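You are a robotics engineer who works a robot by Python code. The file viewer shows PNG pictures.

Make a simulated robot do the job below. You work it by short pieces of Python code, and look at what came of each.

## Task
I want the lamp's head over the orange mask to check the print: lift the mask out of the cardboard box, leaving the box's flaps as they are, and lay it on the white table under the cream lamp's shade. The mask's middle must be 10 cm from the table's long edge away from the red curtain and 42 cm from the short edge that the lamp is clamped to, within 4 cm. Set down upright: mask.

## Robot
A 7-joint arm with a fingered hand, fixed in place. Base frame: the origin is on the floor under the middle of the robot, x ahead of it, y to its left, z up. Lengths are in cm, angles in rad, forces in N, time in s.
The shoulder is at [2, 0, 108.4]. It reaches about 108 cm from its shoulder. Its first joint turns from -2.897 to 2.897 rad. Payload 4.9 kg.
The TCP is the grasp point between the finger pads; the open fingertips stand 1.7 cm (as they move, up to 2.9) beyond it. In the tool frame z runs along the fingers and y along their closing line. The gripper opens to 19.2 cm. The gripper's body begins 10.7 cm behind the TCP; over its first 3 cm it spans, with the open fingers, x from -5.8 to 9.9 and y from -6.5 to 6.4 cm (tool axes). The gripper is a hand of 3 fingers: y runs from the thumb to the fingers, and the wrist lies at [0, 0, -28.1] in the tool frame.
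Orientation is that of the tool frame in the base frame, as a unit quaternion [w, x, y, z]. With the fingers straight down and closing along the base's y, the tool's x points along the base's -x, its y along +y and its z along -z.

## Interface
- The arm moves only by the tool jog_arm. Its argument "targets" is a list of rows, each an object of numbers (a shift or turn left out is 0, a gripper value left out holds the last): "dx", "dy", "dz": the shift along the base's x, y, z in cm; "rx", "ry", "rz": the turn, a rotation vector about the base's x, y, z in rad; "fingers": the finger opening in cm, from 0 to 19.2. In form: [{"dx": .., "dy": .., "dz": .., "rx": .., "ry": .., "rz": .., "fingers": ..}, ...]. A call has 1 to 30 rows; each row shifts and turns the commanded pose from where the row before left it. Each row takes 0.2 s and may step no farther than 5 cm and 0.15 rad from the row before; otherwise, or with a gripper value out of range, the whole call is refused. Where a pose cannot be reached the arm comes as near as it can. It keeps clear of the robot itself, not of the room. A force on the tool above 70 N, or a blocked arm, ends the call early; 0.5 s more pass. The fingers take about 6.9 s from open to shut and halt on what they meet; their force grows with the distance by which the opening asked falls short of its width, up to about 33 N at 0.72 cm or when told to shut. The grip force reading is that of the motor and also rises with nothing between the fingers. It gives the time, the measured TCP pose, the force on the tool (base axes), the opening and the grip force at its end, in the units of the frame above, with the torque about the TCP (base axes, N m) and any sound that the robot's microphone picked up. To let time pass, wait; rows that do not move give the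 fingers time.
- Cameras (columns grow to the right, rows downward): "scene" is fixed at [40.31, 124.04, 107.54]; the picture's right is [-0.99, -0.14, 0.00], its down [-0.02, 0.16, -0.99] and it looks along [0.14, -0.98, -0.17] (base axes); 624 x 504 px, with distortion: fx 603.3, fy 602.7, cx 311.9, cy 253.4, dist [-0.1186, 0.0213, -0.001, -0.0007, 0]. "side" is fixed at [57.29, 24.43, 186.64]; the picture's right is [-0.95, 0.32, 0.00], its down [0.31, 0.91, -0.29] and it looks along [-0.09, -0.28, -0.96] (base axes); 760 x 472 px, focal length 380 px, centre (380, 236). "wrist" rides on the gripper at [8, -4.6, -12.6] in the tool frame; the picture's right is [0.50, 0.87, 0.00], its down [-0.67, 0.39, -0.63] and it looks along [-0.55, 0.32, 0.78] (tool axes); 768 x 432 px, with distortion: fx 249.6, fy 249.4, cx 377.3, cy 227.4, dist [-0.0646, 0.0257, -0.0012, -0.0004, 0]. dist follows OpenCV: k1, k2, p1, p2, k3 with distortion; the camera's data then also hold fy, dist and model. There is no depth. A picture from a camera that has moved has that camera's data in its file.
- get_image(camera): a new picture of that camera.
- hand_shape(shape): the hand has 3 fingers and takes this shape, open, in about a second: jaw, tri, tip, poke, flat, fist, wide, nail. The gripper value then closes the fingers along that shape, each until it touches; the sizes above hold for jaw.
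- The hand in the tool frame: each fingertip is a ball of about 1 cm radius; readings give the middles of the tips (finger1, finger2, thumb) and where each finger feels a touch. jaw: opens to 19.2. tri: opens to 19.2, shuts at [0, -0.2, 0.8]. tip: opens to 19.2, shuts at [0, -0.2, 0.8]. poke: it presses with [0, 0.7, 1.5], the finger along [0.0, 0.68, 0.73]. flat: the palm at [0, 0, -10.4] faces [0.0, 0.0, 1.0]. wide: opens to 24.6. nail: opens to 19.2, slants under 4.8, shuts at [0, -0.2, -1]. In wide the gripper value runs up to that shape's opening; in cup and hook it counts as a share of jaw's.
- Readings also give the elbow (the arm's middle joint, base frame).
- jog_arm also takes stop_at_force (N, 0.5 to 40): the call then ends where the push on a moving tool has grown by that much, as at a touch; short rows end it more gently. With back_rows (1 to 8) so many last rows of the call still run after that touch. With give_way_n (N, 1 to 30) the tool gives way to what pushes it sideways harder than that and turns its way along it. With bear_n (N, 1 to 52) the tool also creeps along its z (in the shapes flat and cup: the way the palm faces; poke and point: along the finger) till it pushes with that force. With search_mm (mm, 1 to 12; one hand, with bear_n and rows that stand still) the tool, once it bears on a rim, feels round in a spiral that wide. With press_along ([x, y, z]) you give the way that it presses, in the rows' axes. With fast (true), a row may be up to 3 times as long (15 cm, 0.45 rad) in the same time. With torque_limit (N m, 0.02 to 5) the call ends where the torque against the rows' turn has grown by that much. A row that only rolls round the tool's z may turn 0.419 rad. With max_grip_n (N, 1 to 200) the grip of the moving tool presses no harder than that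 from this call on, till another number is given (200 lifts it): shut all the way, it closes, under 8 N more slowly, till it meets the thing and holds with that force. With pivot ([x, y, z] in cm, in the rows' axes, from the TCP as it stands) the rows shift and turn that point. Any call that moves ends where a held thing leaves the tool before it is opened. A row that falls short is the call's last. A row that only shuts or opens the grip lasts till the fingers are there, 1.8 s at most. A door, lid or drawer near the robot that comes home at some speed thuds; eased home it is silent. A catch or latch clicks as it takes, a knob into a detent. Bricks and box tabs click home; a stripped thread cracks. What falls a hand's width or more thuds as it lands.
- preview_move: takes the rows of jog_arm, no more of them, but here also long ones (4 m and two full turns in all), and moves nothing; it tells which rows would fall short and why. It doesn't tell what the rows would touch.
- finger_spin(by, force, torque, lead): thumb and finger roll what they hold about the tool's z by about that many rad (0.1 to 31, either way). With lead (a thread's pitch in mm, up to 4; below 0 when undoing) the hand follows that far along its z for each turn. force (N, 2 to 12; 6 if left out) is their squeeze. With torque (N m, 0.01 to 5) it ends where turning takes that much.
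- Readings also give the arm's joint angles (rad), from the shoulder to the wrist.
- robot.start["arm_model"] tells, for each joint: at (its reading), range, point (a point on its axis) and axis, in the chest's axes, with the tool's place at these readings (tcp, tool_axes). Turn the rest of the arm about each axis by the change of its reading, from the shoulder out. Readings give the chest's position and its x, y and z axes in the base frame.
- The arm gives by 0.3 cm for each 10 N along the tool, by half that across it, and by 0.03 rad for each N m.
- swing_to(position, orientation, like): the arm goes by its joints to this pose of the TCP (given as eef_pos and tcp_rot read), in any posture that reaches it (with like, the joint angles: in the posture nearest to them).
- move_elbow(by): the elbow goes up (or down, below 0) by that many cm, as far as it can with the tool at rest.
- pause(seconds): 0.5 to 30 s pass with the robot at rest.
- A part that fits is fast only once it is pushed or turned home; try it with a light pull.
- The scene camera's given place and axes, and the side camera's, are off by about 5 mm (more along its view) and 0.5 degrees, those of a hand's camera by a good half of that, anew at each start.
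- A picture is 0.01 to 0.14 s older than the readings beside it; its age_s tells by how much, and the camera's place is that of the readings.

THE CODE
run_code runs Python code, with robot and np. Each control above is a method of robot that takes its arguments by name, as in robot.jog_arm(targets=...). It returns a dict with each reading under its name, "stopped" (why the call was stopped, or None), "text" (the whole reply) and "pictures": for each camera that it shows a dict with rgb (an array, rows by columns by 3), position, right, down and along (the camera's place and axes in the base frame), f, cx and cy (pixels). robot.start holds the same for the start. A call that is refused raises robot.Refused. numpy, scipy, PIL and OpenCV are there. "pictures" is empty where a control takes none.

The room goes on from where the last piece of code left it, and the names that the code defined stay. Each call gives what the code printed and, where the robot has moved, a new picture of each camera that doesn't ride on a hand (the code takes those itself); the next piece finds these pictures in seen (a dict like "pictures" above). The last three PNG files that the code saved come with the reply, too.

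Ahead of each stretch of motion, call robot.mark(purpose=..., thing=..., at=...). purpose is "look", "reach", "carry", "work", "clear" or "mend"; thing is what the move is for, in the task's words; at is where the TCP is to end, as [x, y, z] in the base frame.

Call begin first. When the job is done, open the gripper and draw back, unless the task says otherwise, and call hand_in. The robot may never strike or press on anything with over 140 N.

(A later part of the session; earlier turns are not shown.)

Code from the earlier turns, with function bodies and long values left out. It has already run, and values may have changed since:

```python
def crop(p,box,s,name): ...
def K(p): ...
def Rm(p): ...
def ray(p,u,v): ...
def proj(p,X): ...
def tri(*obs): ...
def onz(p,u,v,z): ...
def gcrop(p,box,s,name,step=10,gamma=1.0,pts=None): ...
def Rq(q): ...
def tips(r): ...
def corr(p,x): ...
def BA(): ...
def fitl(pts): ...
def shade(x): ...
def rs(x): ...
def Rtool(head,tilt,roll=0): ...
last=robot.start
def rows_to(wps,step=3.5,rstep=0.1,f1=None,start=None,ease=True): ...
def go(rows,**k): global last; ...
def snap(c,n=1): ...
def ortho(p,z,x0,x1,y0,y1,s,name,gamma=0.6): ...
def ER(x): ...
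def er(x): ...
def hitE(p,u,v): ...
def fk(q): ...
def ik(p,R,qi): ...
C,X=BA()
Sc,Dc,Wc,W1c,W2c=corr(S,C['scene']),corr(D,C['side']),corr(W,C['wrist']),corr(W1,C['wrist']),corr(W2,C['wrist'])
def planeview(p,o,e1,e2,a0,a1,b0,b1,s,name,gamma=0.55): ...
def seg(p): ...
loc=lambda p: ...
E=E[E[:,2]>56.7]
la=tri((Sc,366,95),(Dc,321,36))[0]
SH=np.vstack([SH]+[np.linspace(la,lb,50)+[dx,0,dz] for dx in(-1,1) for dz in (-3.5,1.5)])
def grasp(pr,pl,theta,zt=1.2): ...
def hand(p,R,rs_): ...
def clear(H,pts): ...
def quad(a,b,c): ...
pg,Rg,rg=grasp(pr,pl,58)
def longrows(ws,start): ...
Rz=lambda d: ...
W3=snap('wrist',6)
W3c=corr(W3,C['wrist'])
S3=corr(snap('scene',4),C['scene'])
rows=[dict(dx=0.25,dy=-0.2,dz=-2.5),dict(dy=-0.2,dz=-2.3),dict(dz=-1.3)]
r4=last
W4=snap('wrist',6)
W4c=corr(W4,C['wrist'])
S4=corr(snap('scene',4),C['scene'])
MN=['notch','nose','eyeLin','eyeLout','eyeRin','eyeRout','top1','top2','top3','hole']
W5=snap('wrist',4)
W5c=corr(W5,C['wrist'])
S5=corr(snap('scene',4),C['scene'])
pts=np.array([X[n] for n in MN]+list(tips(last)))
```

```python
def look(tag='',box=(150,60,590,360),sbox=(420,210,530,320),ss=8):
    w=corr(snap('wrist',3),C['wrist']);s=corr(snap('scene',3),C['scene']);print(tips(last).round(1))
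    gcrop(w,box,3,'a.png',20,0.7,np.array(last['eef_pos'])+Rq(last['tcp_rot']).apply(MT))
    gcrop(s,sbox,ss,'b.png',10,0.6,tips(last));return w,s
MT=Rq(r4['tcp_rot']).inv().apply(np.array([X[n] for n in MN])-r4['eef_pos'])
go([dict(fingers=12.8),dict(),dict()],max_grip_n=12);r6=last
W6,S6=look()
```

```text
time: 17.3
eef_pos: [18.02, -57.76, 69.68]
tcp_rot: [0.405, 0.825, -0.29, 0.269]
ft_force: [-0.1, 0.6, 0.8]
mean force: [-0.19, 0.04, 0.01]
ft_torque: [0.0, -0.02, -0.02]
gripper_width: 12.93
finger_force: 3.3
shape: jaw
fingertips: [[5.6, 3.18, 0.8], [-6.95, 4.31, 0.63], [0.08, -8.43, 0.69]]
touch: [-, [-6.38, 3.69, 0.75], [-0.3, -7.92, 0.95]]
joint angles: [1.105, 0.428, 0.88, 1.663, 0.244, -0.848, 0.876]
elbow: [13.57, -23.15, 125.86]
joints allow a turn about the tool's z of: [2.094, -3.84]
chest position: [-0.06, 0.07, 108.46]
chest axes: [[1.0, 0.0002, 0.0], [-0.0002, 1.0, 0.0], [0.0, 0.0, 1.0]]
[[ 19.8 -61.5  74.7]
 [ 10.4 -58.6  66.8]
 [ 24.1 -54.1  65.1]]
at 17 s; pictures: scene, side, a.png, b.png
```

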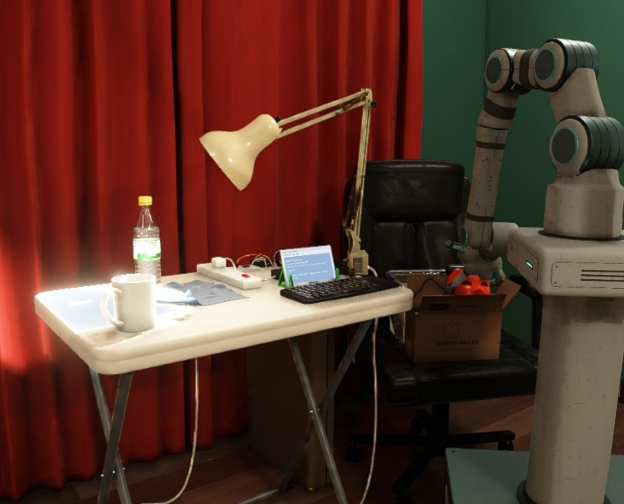

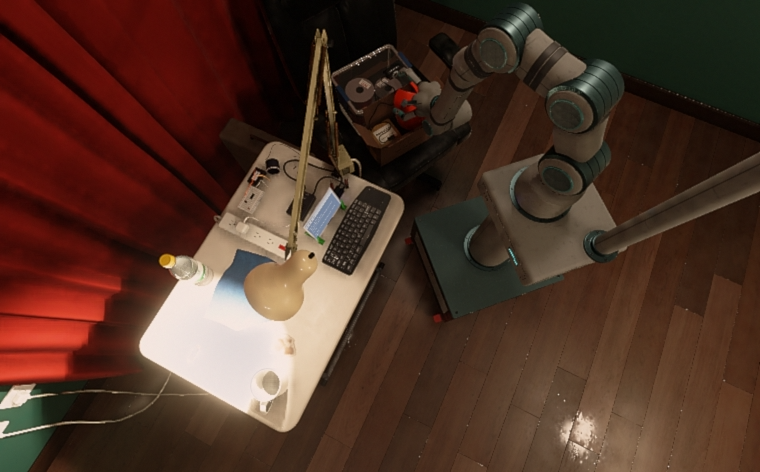

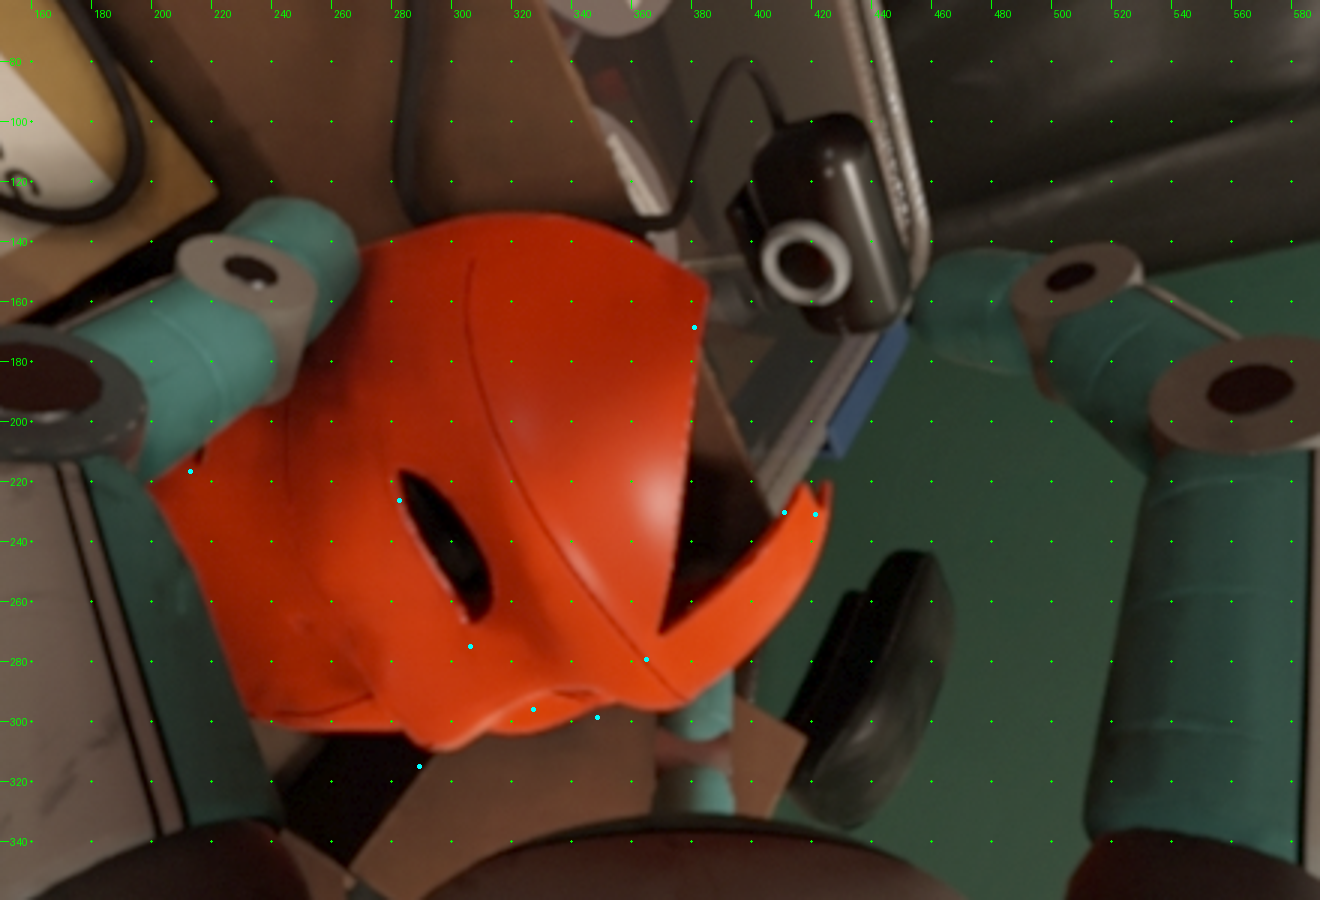

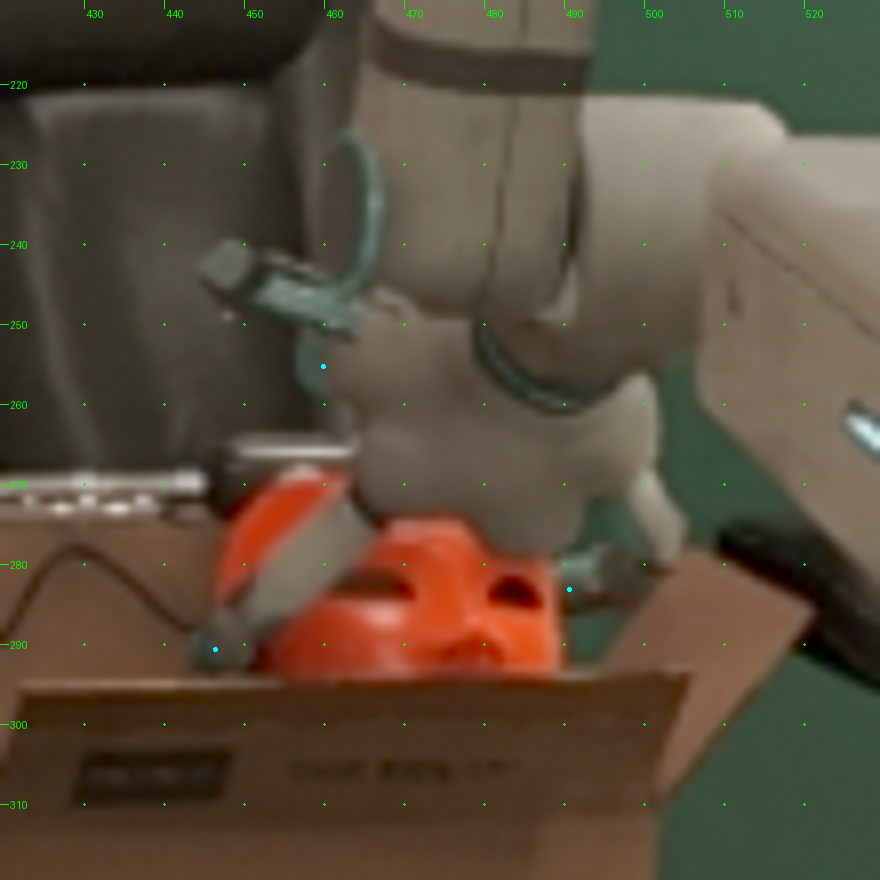

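```python
go([dict(fingers=10.8),dict(),dict()],max_grip_n=12);r7=last
W7,S7=look()
```

```text
time: 18.4
eef_pos: [18.02, -57.75, 69.66]
tcp_rot: [0.405, 0.825, -0.29, 0.269]
ft_force: [-0.7, -0.3, -0.5]
mean force: [-0.39, -0.07, -0.07]
ft_torque: [-0.01, -0.01, 0.02]
gripper_width: 12.31
finger_force: 11.8
shape: jaw
fingertips: [[4.59, 2.74, 0.6], [-6.54, 4.37, 0.66], [-0.05, -8.32, 0.7]]
touch: [-, [-6.22, 3.91, 0.85], [-0.45, -7.76, 0.92]]
joint angles: [1.105, 0.428, 0.88, 1.665, 0.244, -0.848, 0.878]
elbow: [13.57, -23.15, 125.86]
joints allow a turn about the tool's z of: [2.094, -3.84]
chest position: [-0.06, 0.07, 108.46]
chest axes: [[1.0, 0.0002, 0.0], [-0.0002, 1.0, 0.0], [0.0, 0.0, 1.0]]
[[ 19.4 -60.8  73.9]
 [ 10.6 -58.8  67.1]
 [ 23.9 -54.1  65. ]]
at 18 s; pictures: scene, side, a.png, b.png
```

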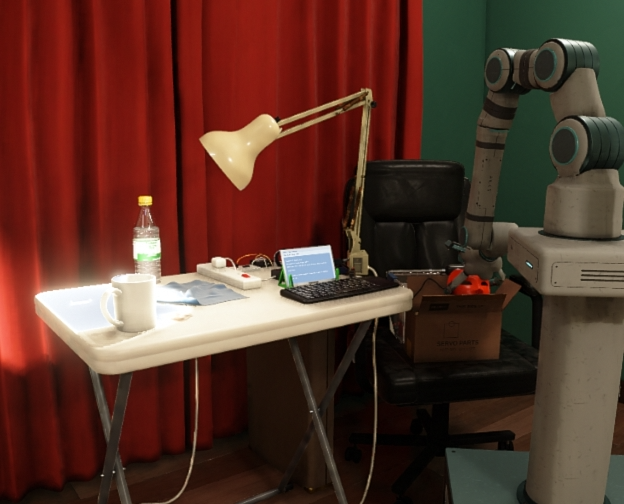

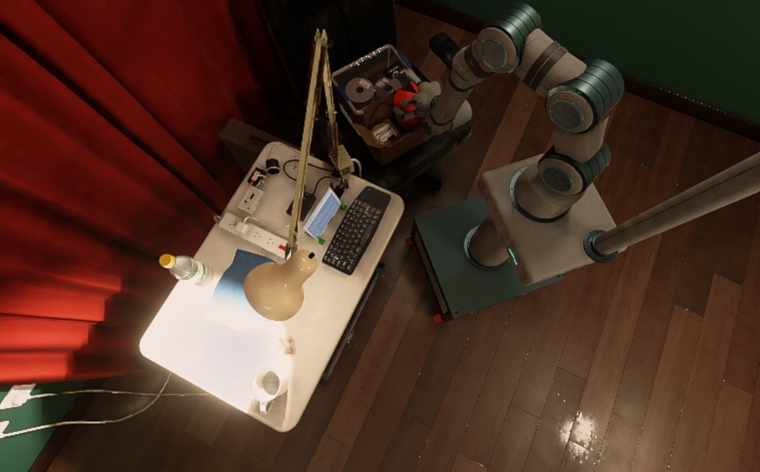

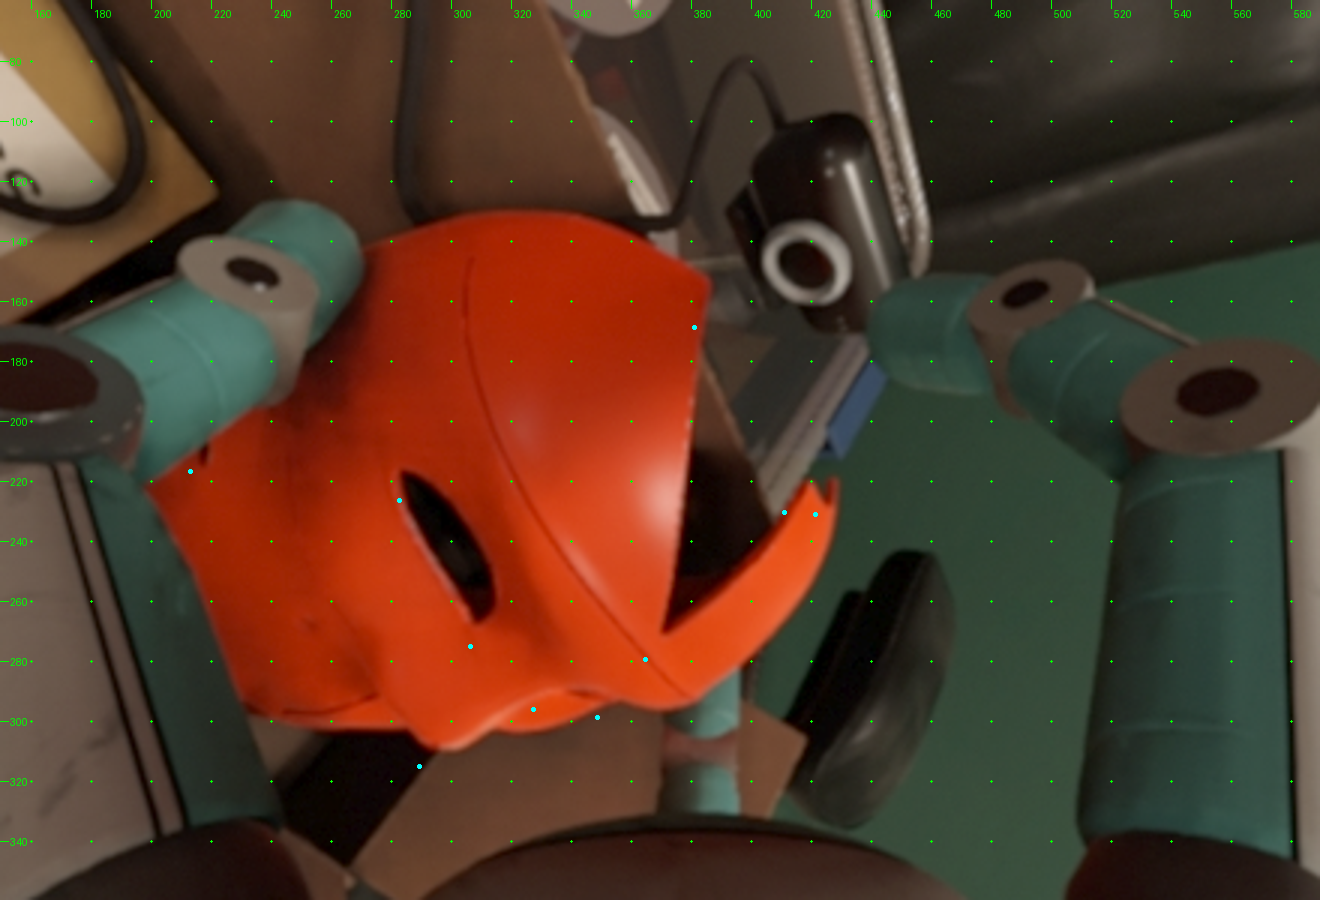

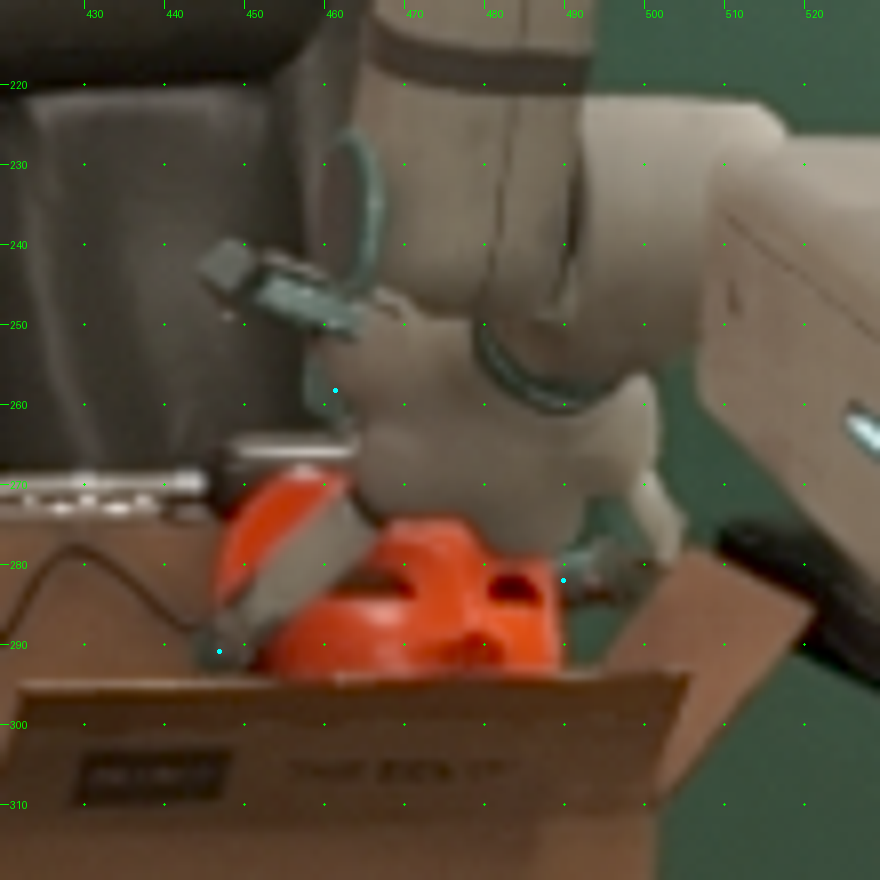

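```python
robot.mark(purpose='carry',thing='orange mask',at=[71.9,8.9,86.7])
go([dict(dz=0.5),dict(dz=0.8),dict(dz=0.8),dict(dz=0.5),dict(),dict()]);r8=last
W8,S8=look()
```

```text
time: 19.6
eef_pos: [17.93, -57.83, 72.42]
tcp_rot: [0.404, 0.825, -0.289, 0.27]
ft_force: [-0.1, 0.8, -1.0]
mean force: [-0.33, 0.22, -0.58]
ft_torque: [-0.03, -0.05, 0.04]
gripper_width: 12.39
finger_force: 12.3
shape: jaw
fingertips: [[4.59, 2.74, 0.6], [-6.75, 4.2, 0.65], [-0.06, -8.32, 0.69]]
touch: [-, [-6.39, 3.74, 0.74], [-0.42, -7.89, 0.86]]
joint angles: [1.105, 0.353, 0.86, 1.723, 0.253, -0.813, 0.864]
elbow: [12.91, -21.8, 128.11]
joints allow a turn about the tool's z of: [2.094, -3.84]
chest position: [-0.06, 0.07, 108.46]
chest axes: [[1.0, 0.0002, 0.0], [-0.0002, 1.0, 0.0], [0.0, 0.0, 1.0]]
[[ 19.3 -60.9  76.6]
 [ 10.5 -58.7  69.6]
 [ 23.8 -54.2  67.8]]
at 20 s; pictures: scene, side, a.png, b.png
```

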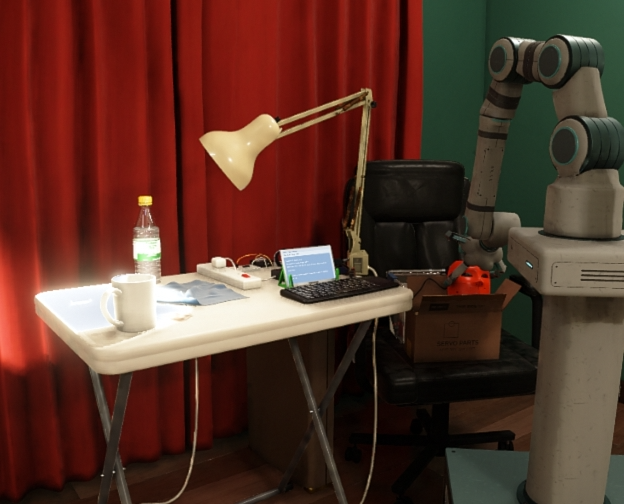

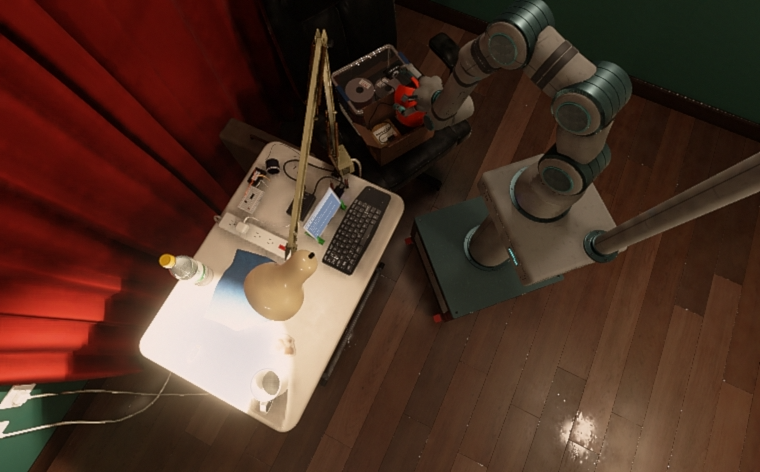

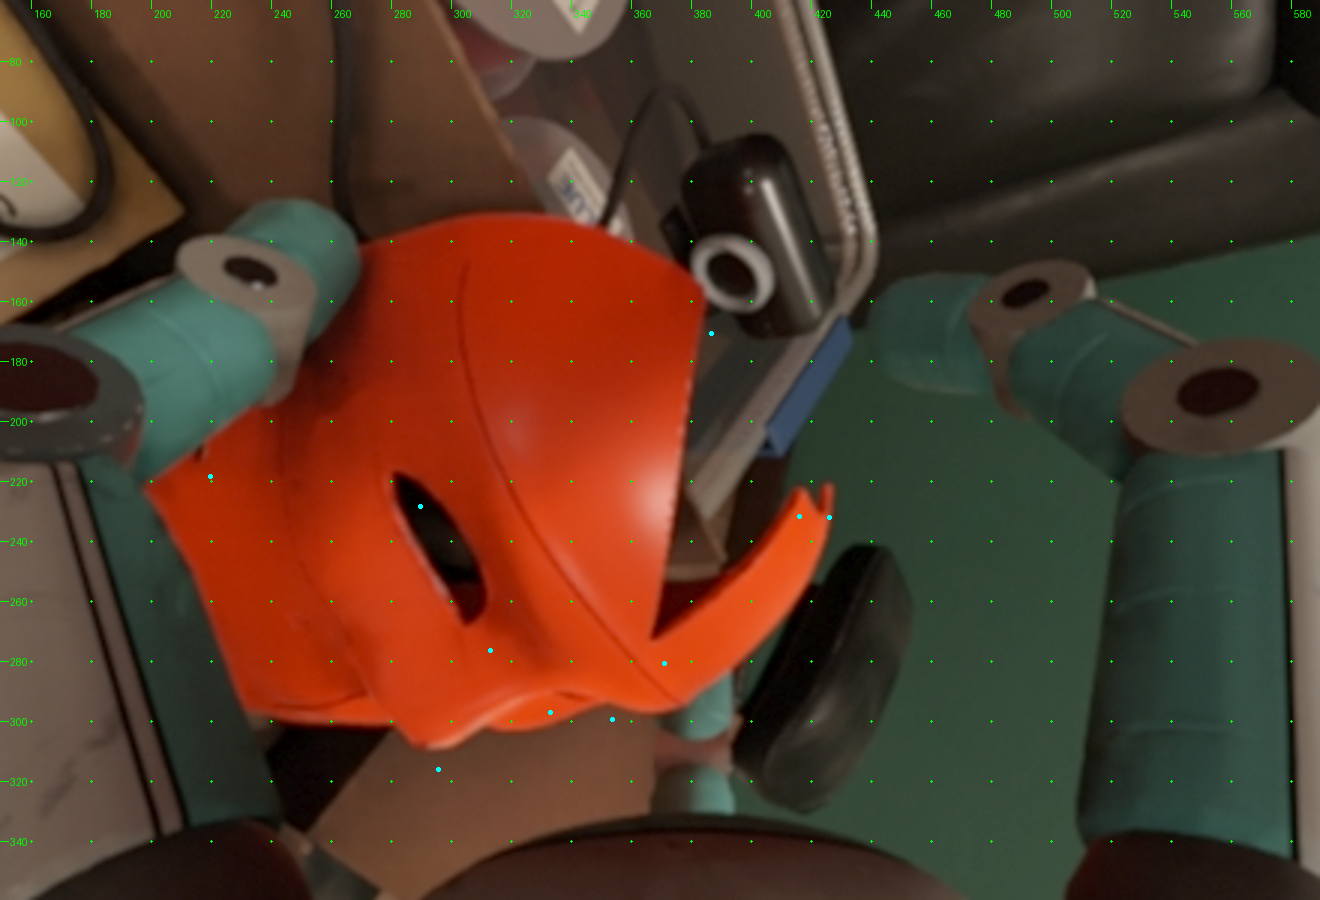

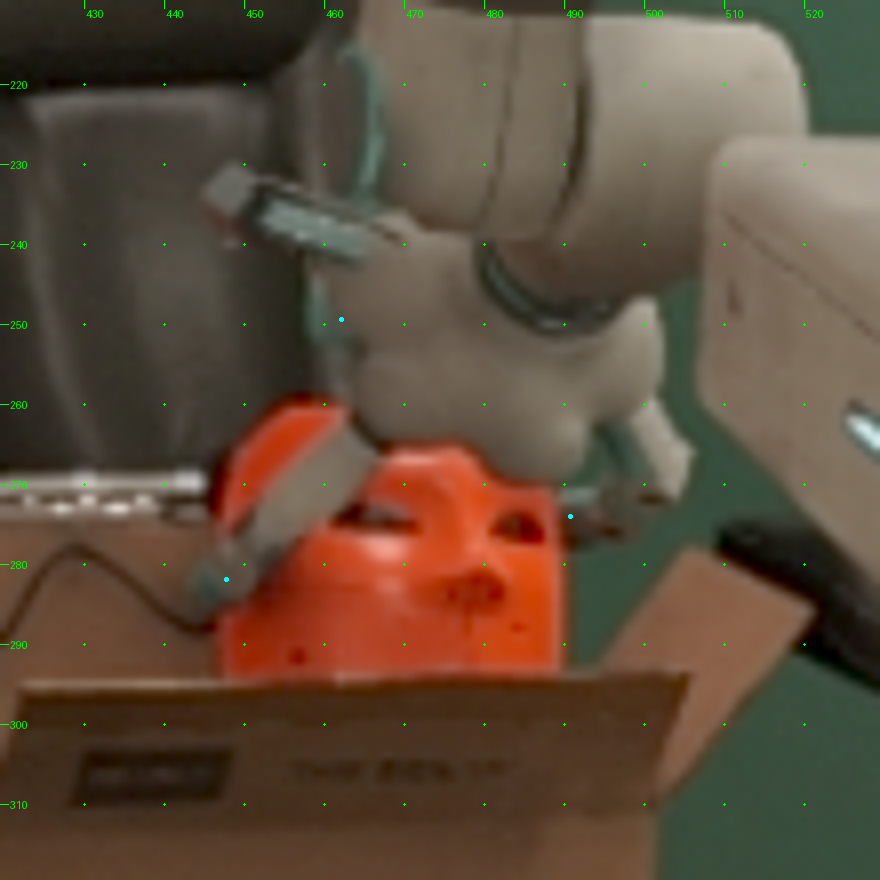

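```python
Rh=Rq(last['tcp_rot']);p=np.array(last['eef_pos'])
rows=rows_to([(p+[0,0,10],Rh),(p+[1,0,15],Rh)],step=2.2)
print(robot.preview_move(targets=rows)['text'])
go(rows);r9=last
W9,S9=look(sbox=(420,180,530,310))
```

```text
every row is in reach
fingertips at the last pose, as now bent (base frame): [[20.4, -60.8, 91.6], [11.5, -58.7, 84.5], [25.0, -54.0, 82.7]]
time: 21.6
eef_pos: [19.07, -57.69, 87.44]
tcp_rot: [0.404, 0.825, -0.289, 0.27]
ft_force: [-0.3, 0.8, -0.6]
ft_torque: [-0.03, 0.01, 0.0]
gripper_width: 12.39
finger_force: 12.7
shape: jaw
fingertips: [[4.69, 2.72, 0.62], [-6.75, 4.2, 0.65], [-0.06, -8.32, 0.69]]
touch: [-, [-6.41, 3.62, 0.83], [-0.43, -7.9, 0.82]]
joint angles: [1.086, -0.016, 0.672, 1.972, 0.403, -0.525, 0.696]
elbow: [8.85, -12.16, 138.56]
joints allow a turn about the tool's z of: [2.793, -3.665]
chest position: [-0.06, 0.07, 108.46]
chest axes: [[1.0, 0.0002, 0.0], [-0.0002, 1.0, 0.0], [0.0, 0.0, 1.0]]
[[ 20.5 -60.8  91.7]
 [ 11.7 -58.6  84.7]
 [ 25.  -54.   82.8]]
at 22 s; pictures: scene, side, a.png, b.png
```

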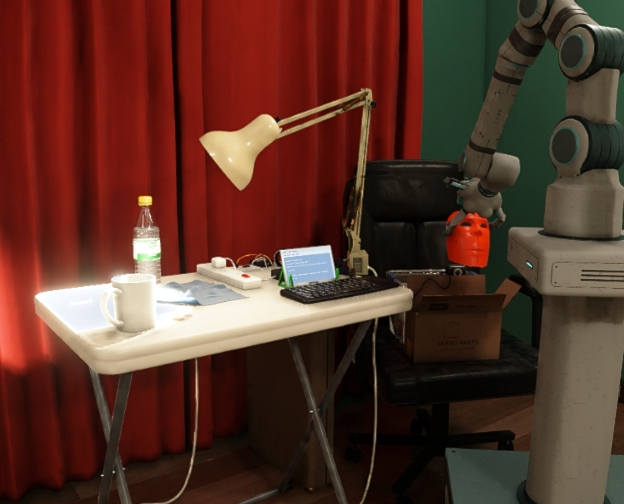

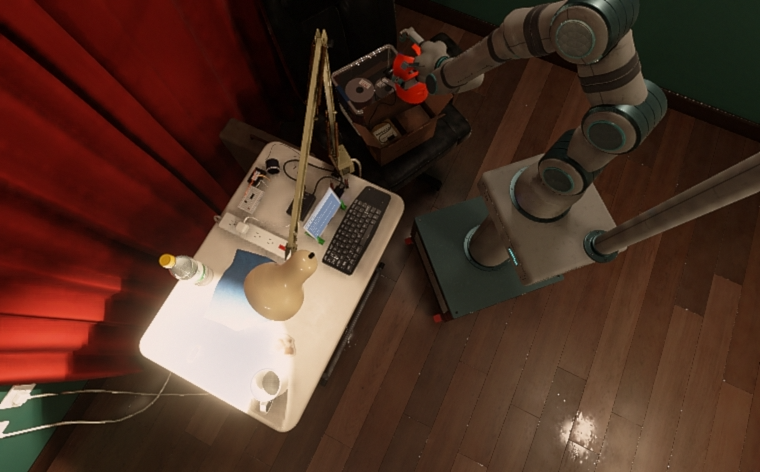

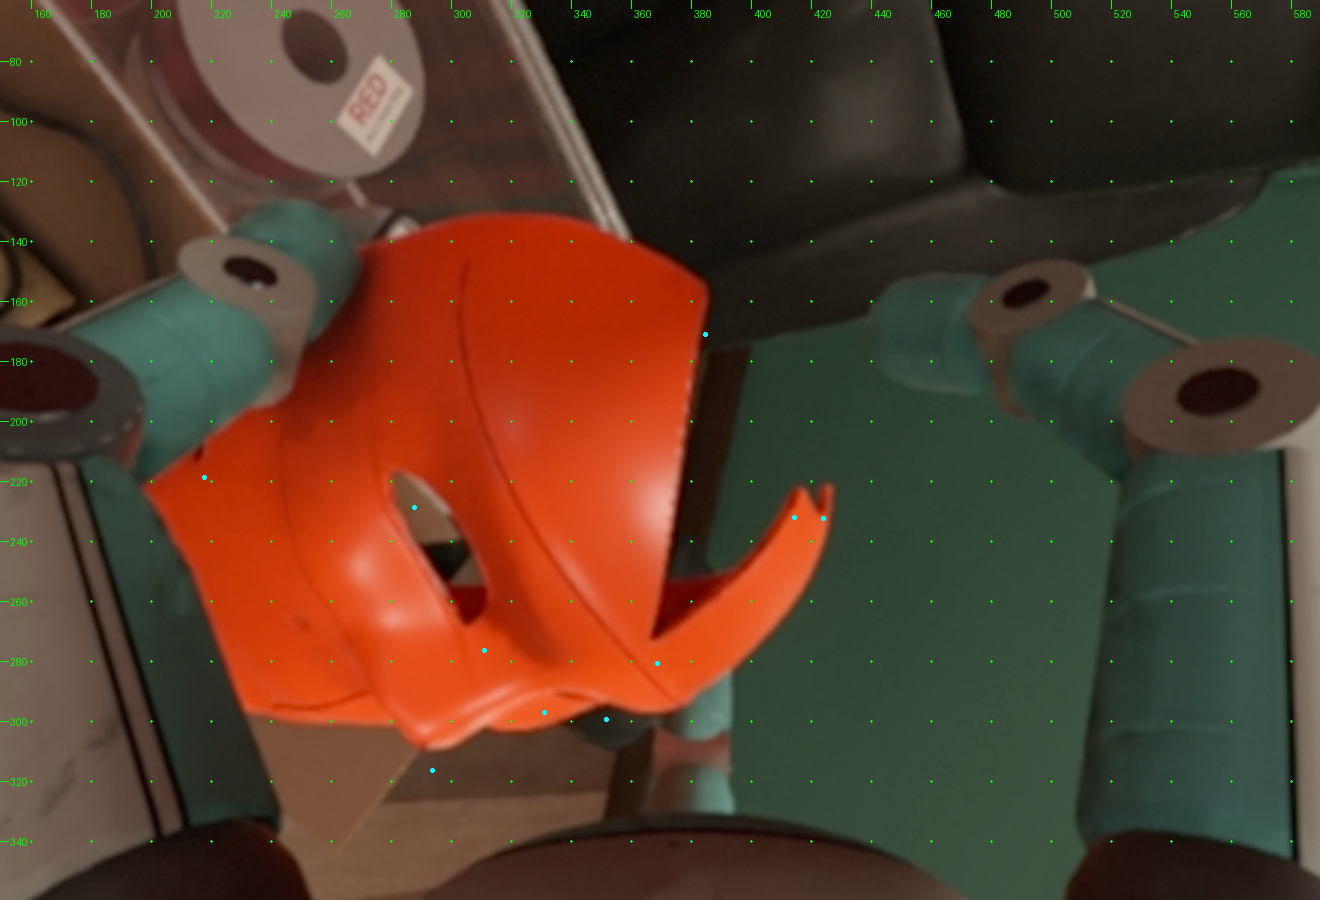

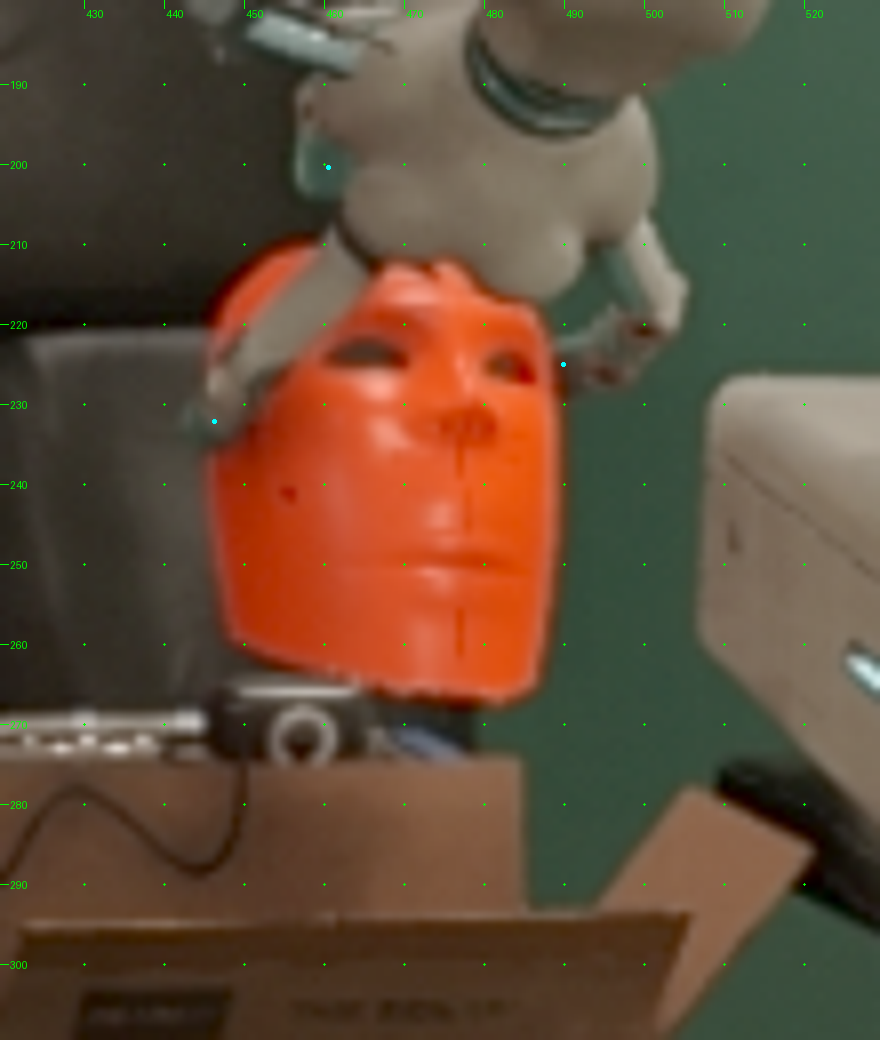

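```python
lbase=tri((Sc,357,250),(Dc,338,153))[0];print('lamp base',lbase)
LA=np.vstack([np.linspace(lbase,la,60)+[dx,dy,0] for dx in(-2,2) for dy in (-2,3)]+[np.linspace(lbase,lbase-[0,0,8],10)+[dx,dy,0] for dx in(-3,3) for dy in (-4,4)])
TB=quad(np.array([33.5,-16.1,77]),np.array([87.1,37.9,77]),np.array([68.9,-53.4,77]))
TAB=np.linspace(X['tabTL'],X['tabTR'],20)
ET=Rq(r4['tcp_rot']).inv().apply(np.vstack([E,E[E[:,2]<59]-[0,0,2.5]])-r4['eef_pos'])
Rh=Rq(last['tcp_rot'])
wps=[((22,-55,92),Rz(0)*Rh),((27,-48,95.5),Rz(2)*Rh),((33,-37,97),Rz(5)*Rh),((39.5,-25,97),Rz(10)*Rh),((46,-13,97),Rz(24)*Rh),((51.5,-2,96.5),Rz(48)*Rh),((55,7,94),Rz(75)*Rh)]
for a,b in wps:
    a=np.array(a,float);H=hand(a,b,[6,8,8]);M=(a+b.apply(ET),np.zeros(len(ET)))
    print(a,'hand',clear(H,LA)[0],clear(H,SH)[0],'mask',clear(M,LA)[0],clear(M,TB)[0],clear(M,TAB)[0],clear(M,SH)[0],'wrist',(a-28.1*b.apply([0,0,1])).round(0))
rows=rows_to(wps,step=3.2,rstep=0.1);print(len(rows),robot.preview_move(targets=rows)['text'])
q=np.array(last['joint angles'])
for a,b in wps:
    q,e=ik(np.array(a,float),b,q);print(q.round(2),round(e,2))
```

```text
lamp base [ 50.2 -35.7  79.8]
[ 22. -55.  92.] hand 17.0 22.5 mask 22.6 27.3 38.4 36.3 wrist [ 16. -32. 107.]
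[ 27.  -48.   95.5] hand 12.1 17.0 mask 15.9 19.7 30.4 28.6 wrist [ 20. -25. 110.]
[ 33. -37.  97.] hand 8.2 14.8 mask 9.3 9.6 20.1 22.7 wrist [ 25. -14. 112.]
[ 39.5 -25.   97. ] hand 7.7 14.3 mask 9.6 5.9 13.7 19.7 wrist [ 30.  -3. 112.]
[ 46. -13.  97.] hand 17.9 12.9 mask 16.7 4.7 17.8 16.6 wrist [ 31.   6. 112.]
[51.5 -2.  96.5] hand 24.9 10.9 mask 25.3 4.4 18.9 14.4 wrist [ 30.   9. 111.]
[55.  7. 94.] hand 32.2 9.6 mask 32.1 1.8 19.7 12.2 wrist [ 31.   7. 109.]
28 every row is in reach
fingertips at the last pose, as now bent (base frame): [[58.3, 7.6, 98.2], [53.9, -0.4, 91.1], [52.9, 13.7, 89.3]]
[ 1.   -0.09  0.54  2.06  0.66 -0.45  0.49] 0.0
[ 0.83 -0.17  0.37  2.22  1.03 -0.45  0.2 ] 0.0
[ 0.52 -0.25  0.28  2.35  1.4  -0.6  -0.02] 0.0
[ 0.13 -0.23  0.27  2.33  1.63 -0.8  -0.03] 0.0
[-0.17 -0.18  0.27  2.28  1.67 -0.84 -0.03] 0.0
[-0.33 -0.18  0.3   2.26  1.47 -0.67 -0.02] 0.0
[-0.39 -0.24  0.51  2.19  0.87 -0.45  0.33] 0.0
at 22 s; pictures: scene, side
```

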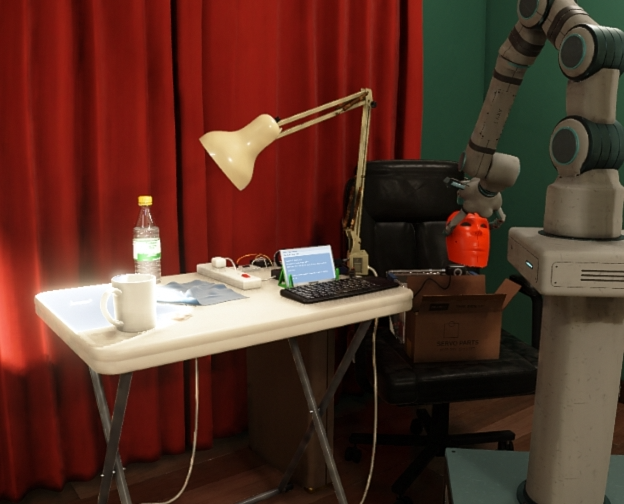

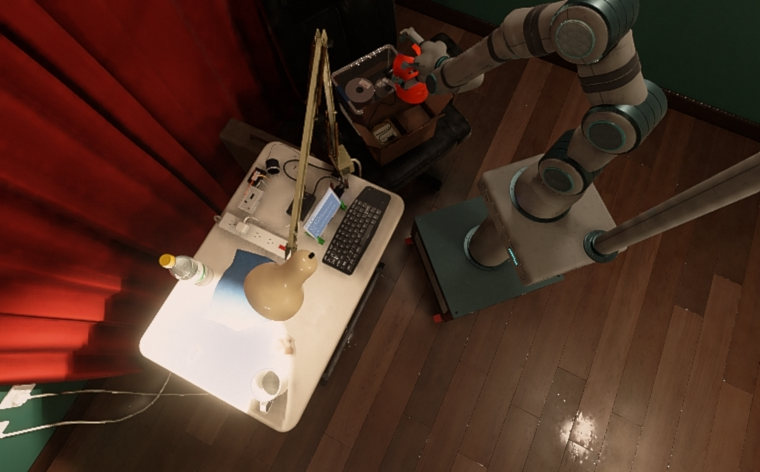

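```python
wps[-1]=((55,7,95),Rz(75)*Rh)
rows=rows_to(wps,step=3.2,rstep=0.1)
go(rows);r10=last
W10,S10=look(sbox=(260,150,400,310),ss=7)
D10=corr(snap('side',4),C['side']);gcrop(D10,(290,230,450,370),7,'c.png',10,0.7)
```

```text
time: 27.7
eef_pos: [54.96, 6.96, 95.05]
tcp_rot: [0.156, 0.83, 0.272, 0.461]
ft_force: [0.0, -0.4, -0.6]
ft_torque: [0.0, 0.0, -0.02]
gripper_width: 12.39
finger_force: 11.4
shape: jaw
fingertips: [[4.74, 2.65, 0.54], [-6.75, 4.2, 0.65], [-0.06, -8.32, 0.69]]
touch: [-, [-6.46, 3.67, 0.73], [-0.42, -7.89, 0.91]]
joint angles: [-0.382, -0.26, 0.482, 2.21, 0.904, -0.424, 0.281]
elbow: [4.96, 1.18, 142.6]
joints allow a turn about the tool's z of: [4.887, -3.316]
chest position: [-0.06, 0.07, 108.46]
chest axes: [[1.0, 0.0002, 0.0], [-0.0002, 1.0, 0.0], [0.0, 0.0, 1.0]]
[[58.3  7.6 99.3]
 [53.9 -0.4 92.3]
 [53.  13.6 90.4]]
at 28 s; pictures: scene, side, a.png, b.png, c.png
```

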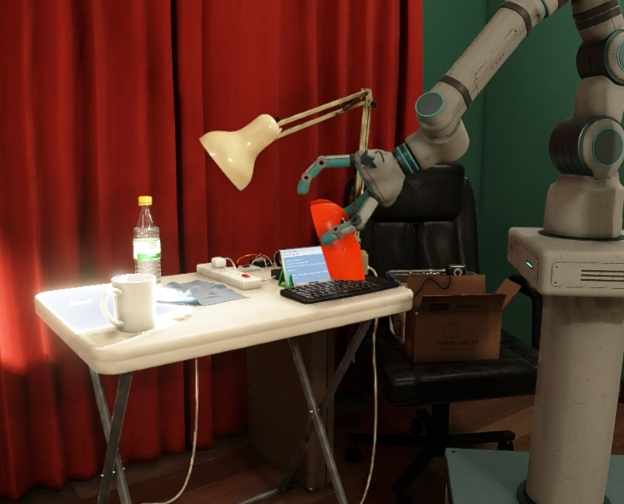

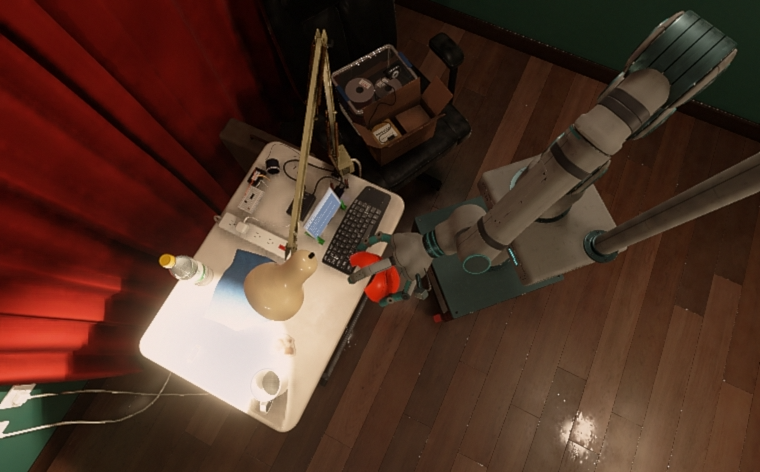

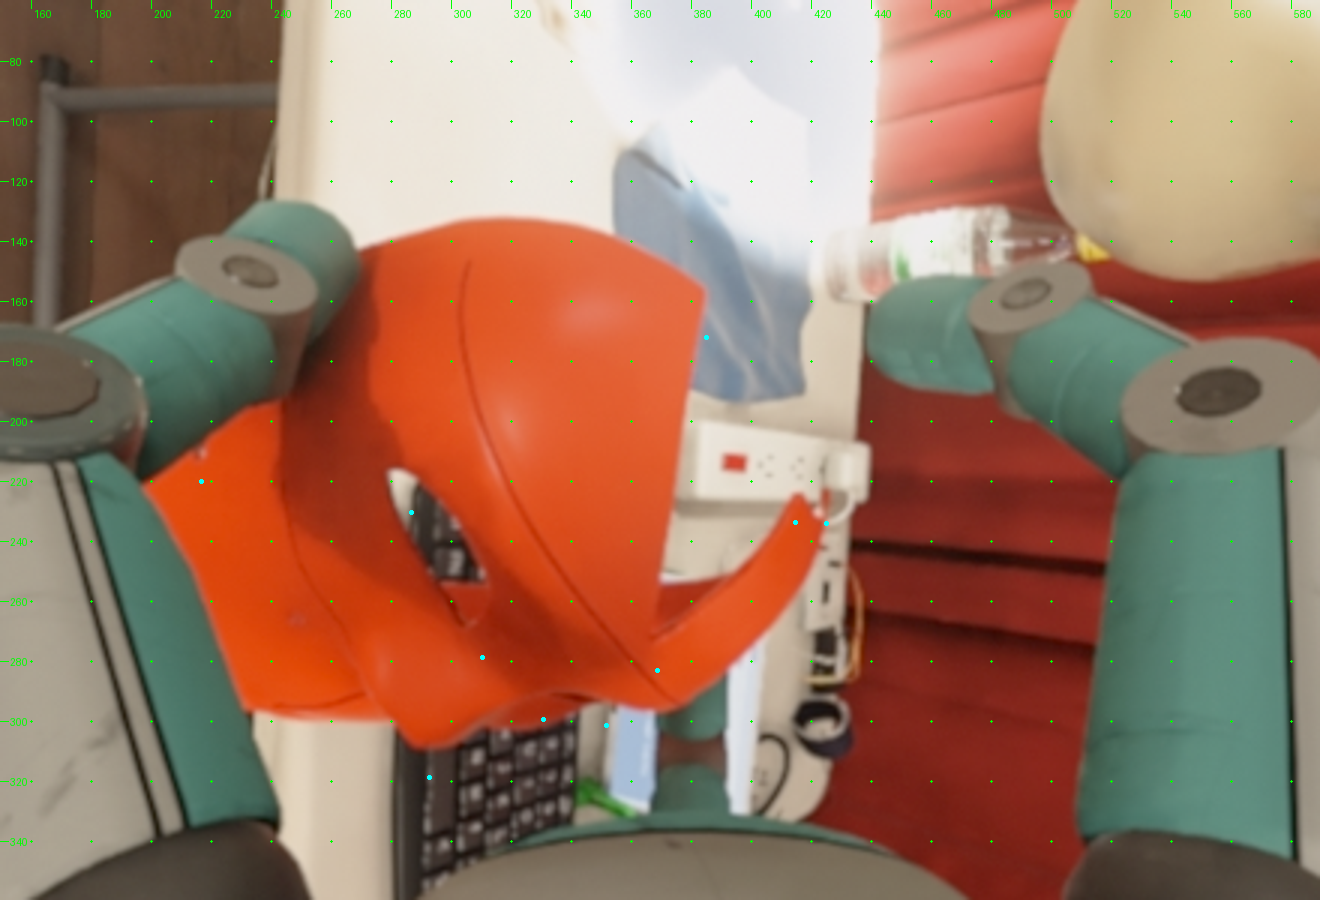

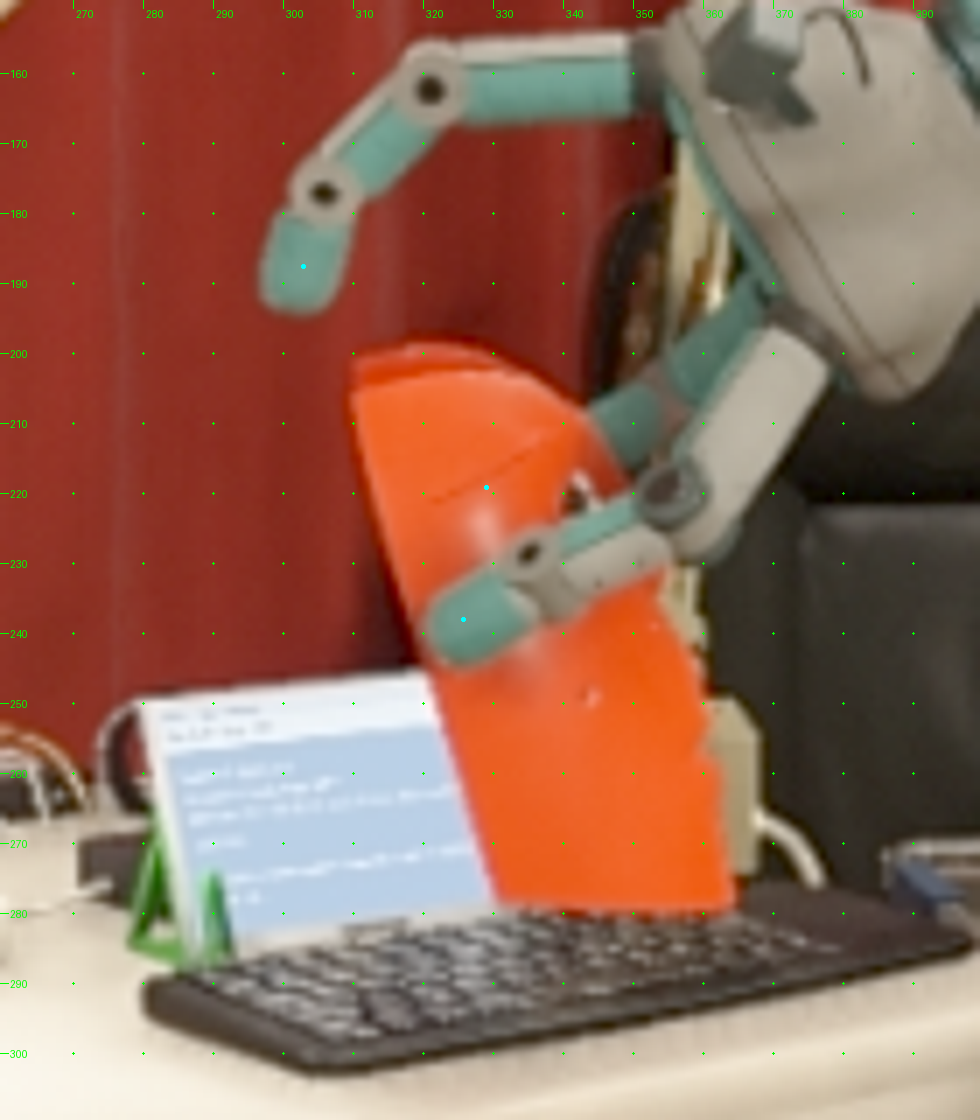

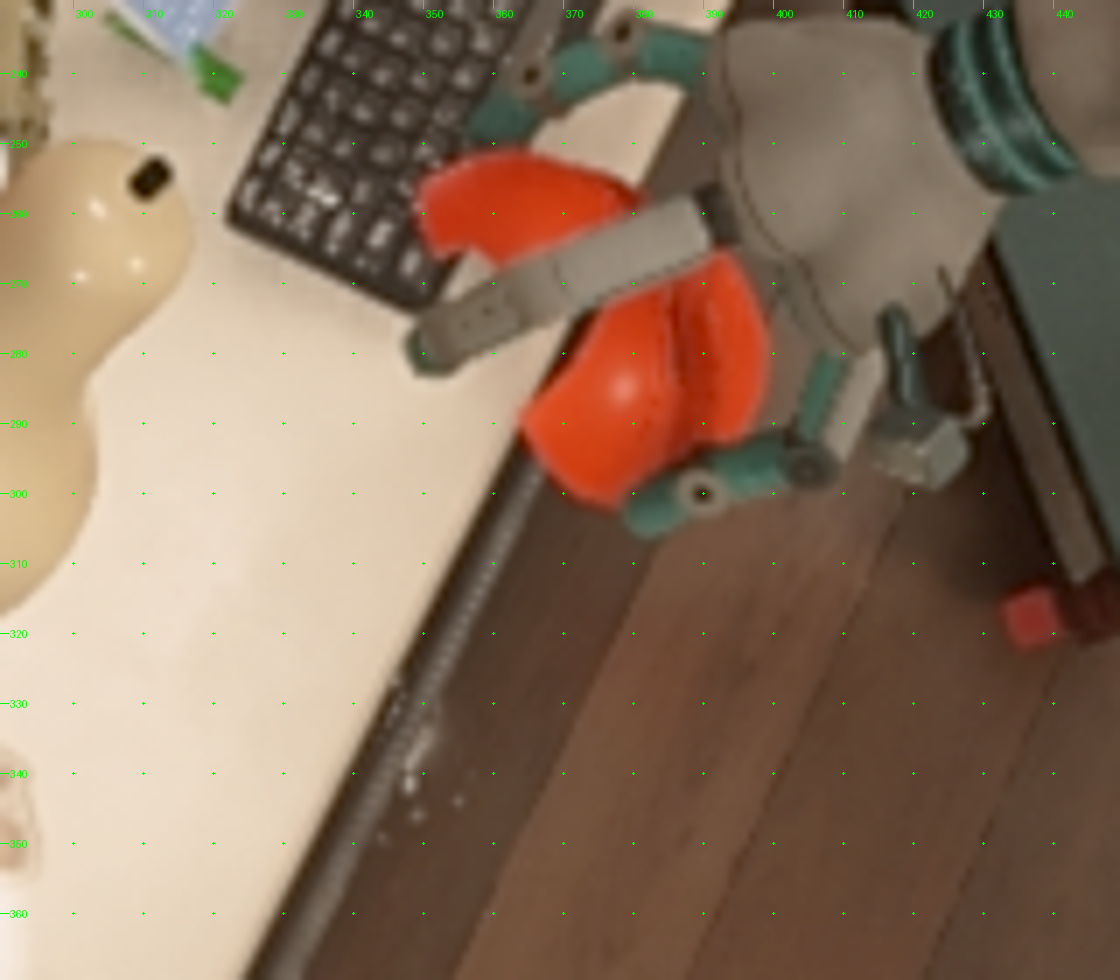

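```python
def reframe(p,ra,rb):
    Rr=Rq(rb['tcp_rot'])*Rq(ra['tcp_rot']).inv();q=dict(p)
    q['position']=Rr.apply(p['position']-np.array(ra['eef_pos']))+rb['eef_pos']
    for k in('right','down','along'):q[k]=Rr.apply(p[k])
    return q
S10=corr(snap('scene',10),C['scene'])
S9r=reframe(S9,r9,r10)
def redness(p):
    a=p['rgb'].astype(float);return a[...,0]-0.5*(a[...,1]+a[...,2])
def bottom(p,us,v0,v1):
    out=[];Rr=p['rgb'][...,0].astype(float)
    for u in us:
        c=Rr[v0:v1,u];g=-(np.diff(c));g=np.clip(g,0,None)**2;i=g.argmax();j=np.arange(max(i-1,0),min(i+2,len(g)));out.append((u,v0+0.5+(g[j]*j).sum()/g[j].sum()))
    return np.array(out)
b9=bottom(S9,range(449,487,2),255,272);b10=bottom(S10,range(333,364,2),272,286);print(b9.round(1).tolist(),b10.round(1).tolist())
for n,a,b in [('cornerL',(448.3,259.5),(330.7,278.5)),('chin',(477,267),(364.7,279.5)),('mouth',(477.5,249.5),(359.5,256)),('hole',(455.6,241.2),(343.3,248.7))]:
    print(n,tri((S9r,*a),(S10,*b)))
print('top3',tri((S10,309.7,205.5),(D10,364,290),(W10,385,157)),'top2',tri((S10,310,202),(D10,349,258),(W10,425,222)))
gcrop(S9,(435,205,500,275),14,'a.png',5,1)
gcrop(S10,(300,190,380,290),11,'b.png',5,1)
```

```text
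[[449.0, 259.7], [451.0, 266.6], [453.0, 266.6], [455.0, 266.5], [457.0, 266.5], [459.0, 266.5], [461.0, 266.6], [463.0, 266.6], [465.0, 265.4], [467.0, 265.3], [469.0, 266.1], [471.0, 266.1], [473.0, 266.0], [475.0, 266.3], [477.0, 266.5], [479.0, 266.6], [481.0, 266.9], [483.0, 266.7], [485.0, 265.9]] [[333.0, 279.6], [335.0, 279.3], [337.0, 280.0], [339.0, 279.3], [341.0, 279.4], [343.0, 279.6], [345.0, 280.2], [347.0, 279.8], [349.0, 279.6], [351.0, 279.8], [353.0, 279.9], [355.0, 280.1], [357.0, 279.8], [359.0, 279.7], [361.0, 279.7], [363.0, 279.3]]
cornerL (array([52. , 13. , 82.4]), [0.07, 0.07])
chin (array([45.8,  6.4, 81.1]), [0.05, 0.05])
mouth (array([47. ,  6.1, 86. ]), [0.16, 0.16])
hole (array([49.8, 11.8, 88.2]), [0.01, 0.01])
top3 (array([56.4, 10.5, 96.2]), [0.08, 0.14, 0.11]) top2 (array([57.8,  2.6, 96. ]), [0.23, 0.95, 1.12])
at 28 s; pictures: a.png, b.png
```

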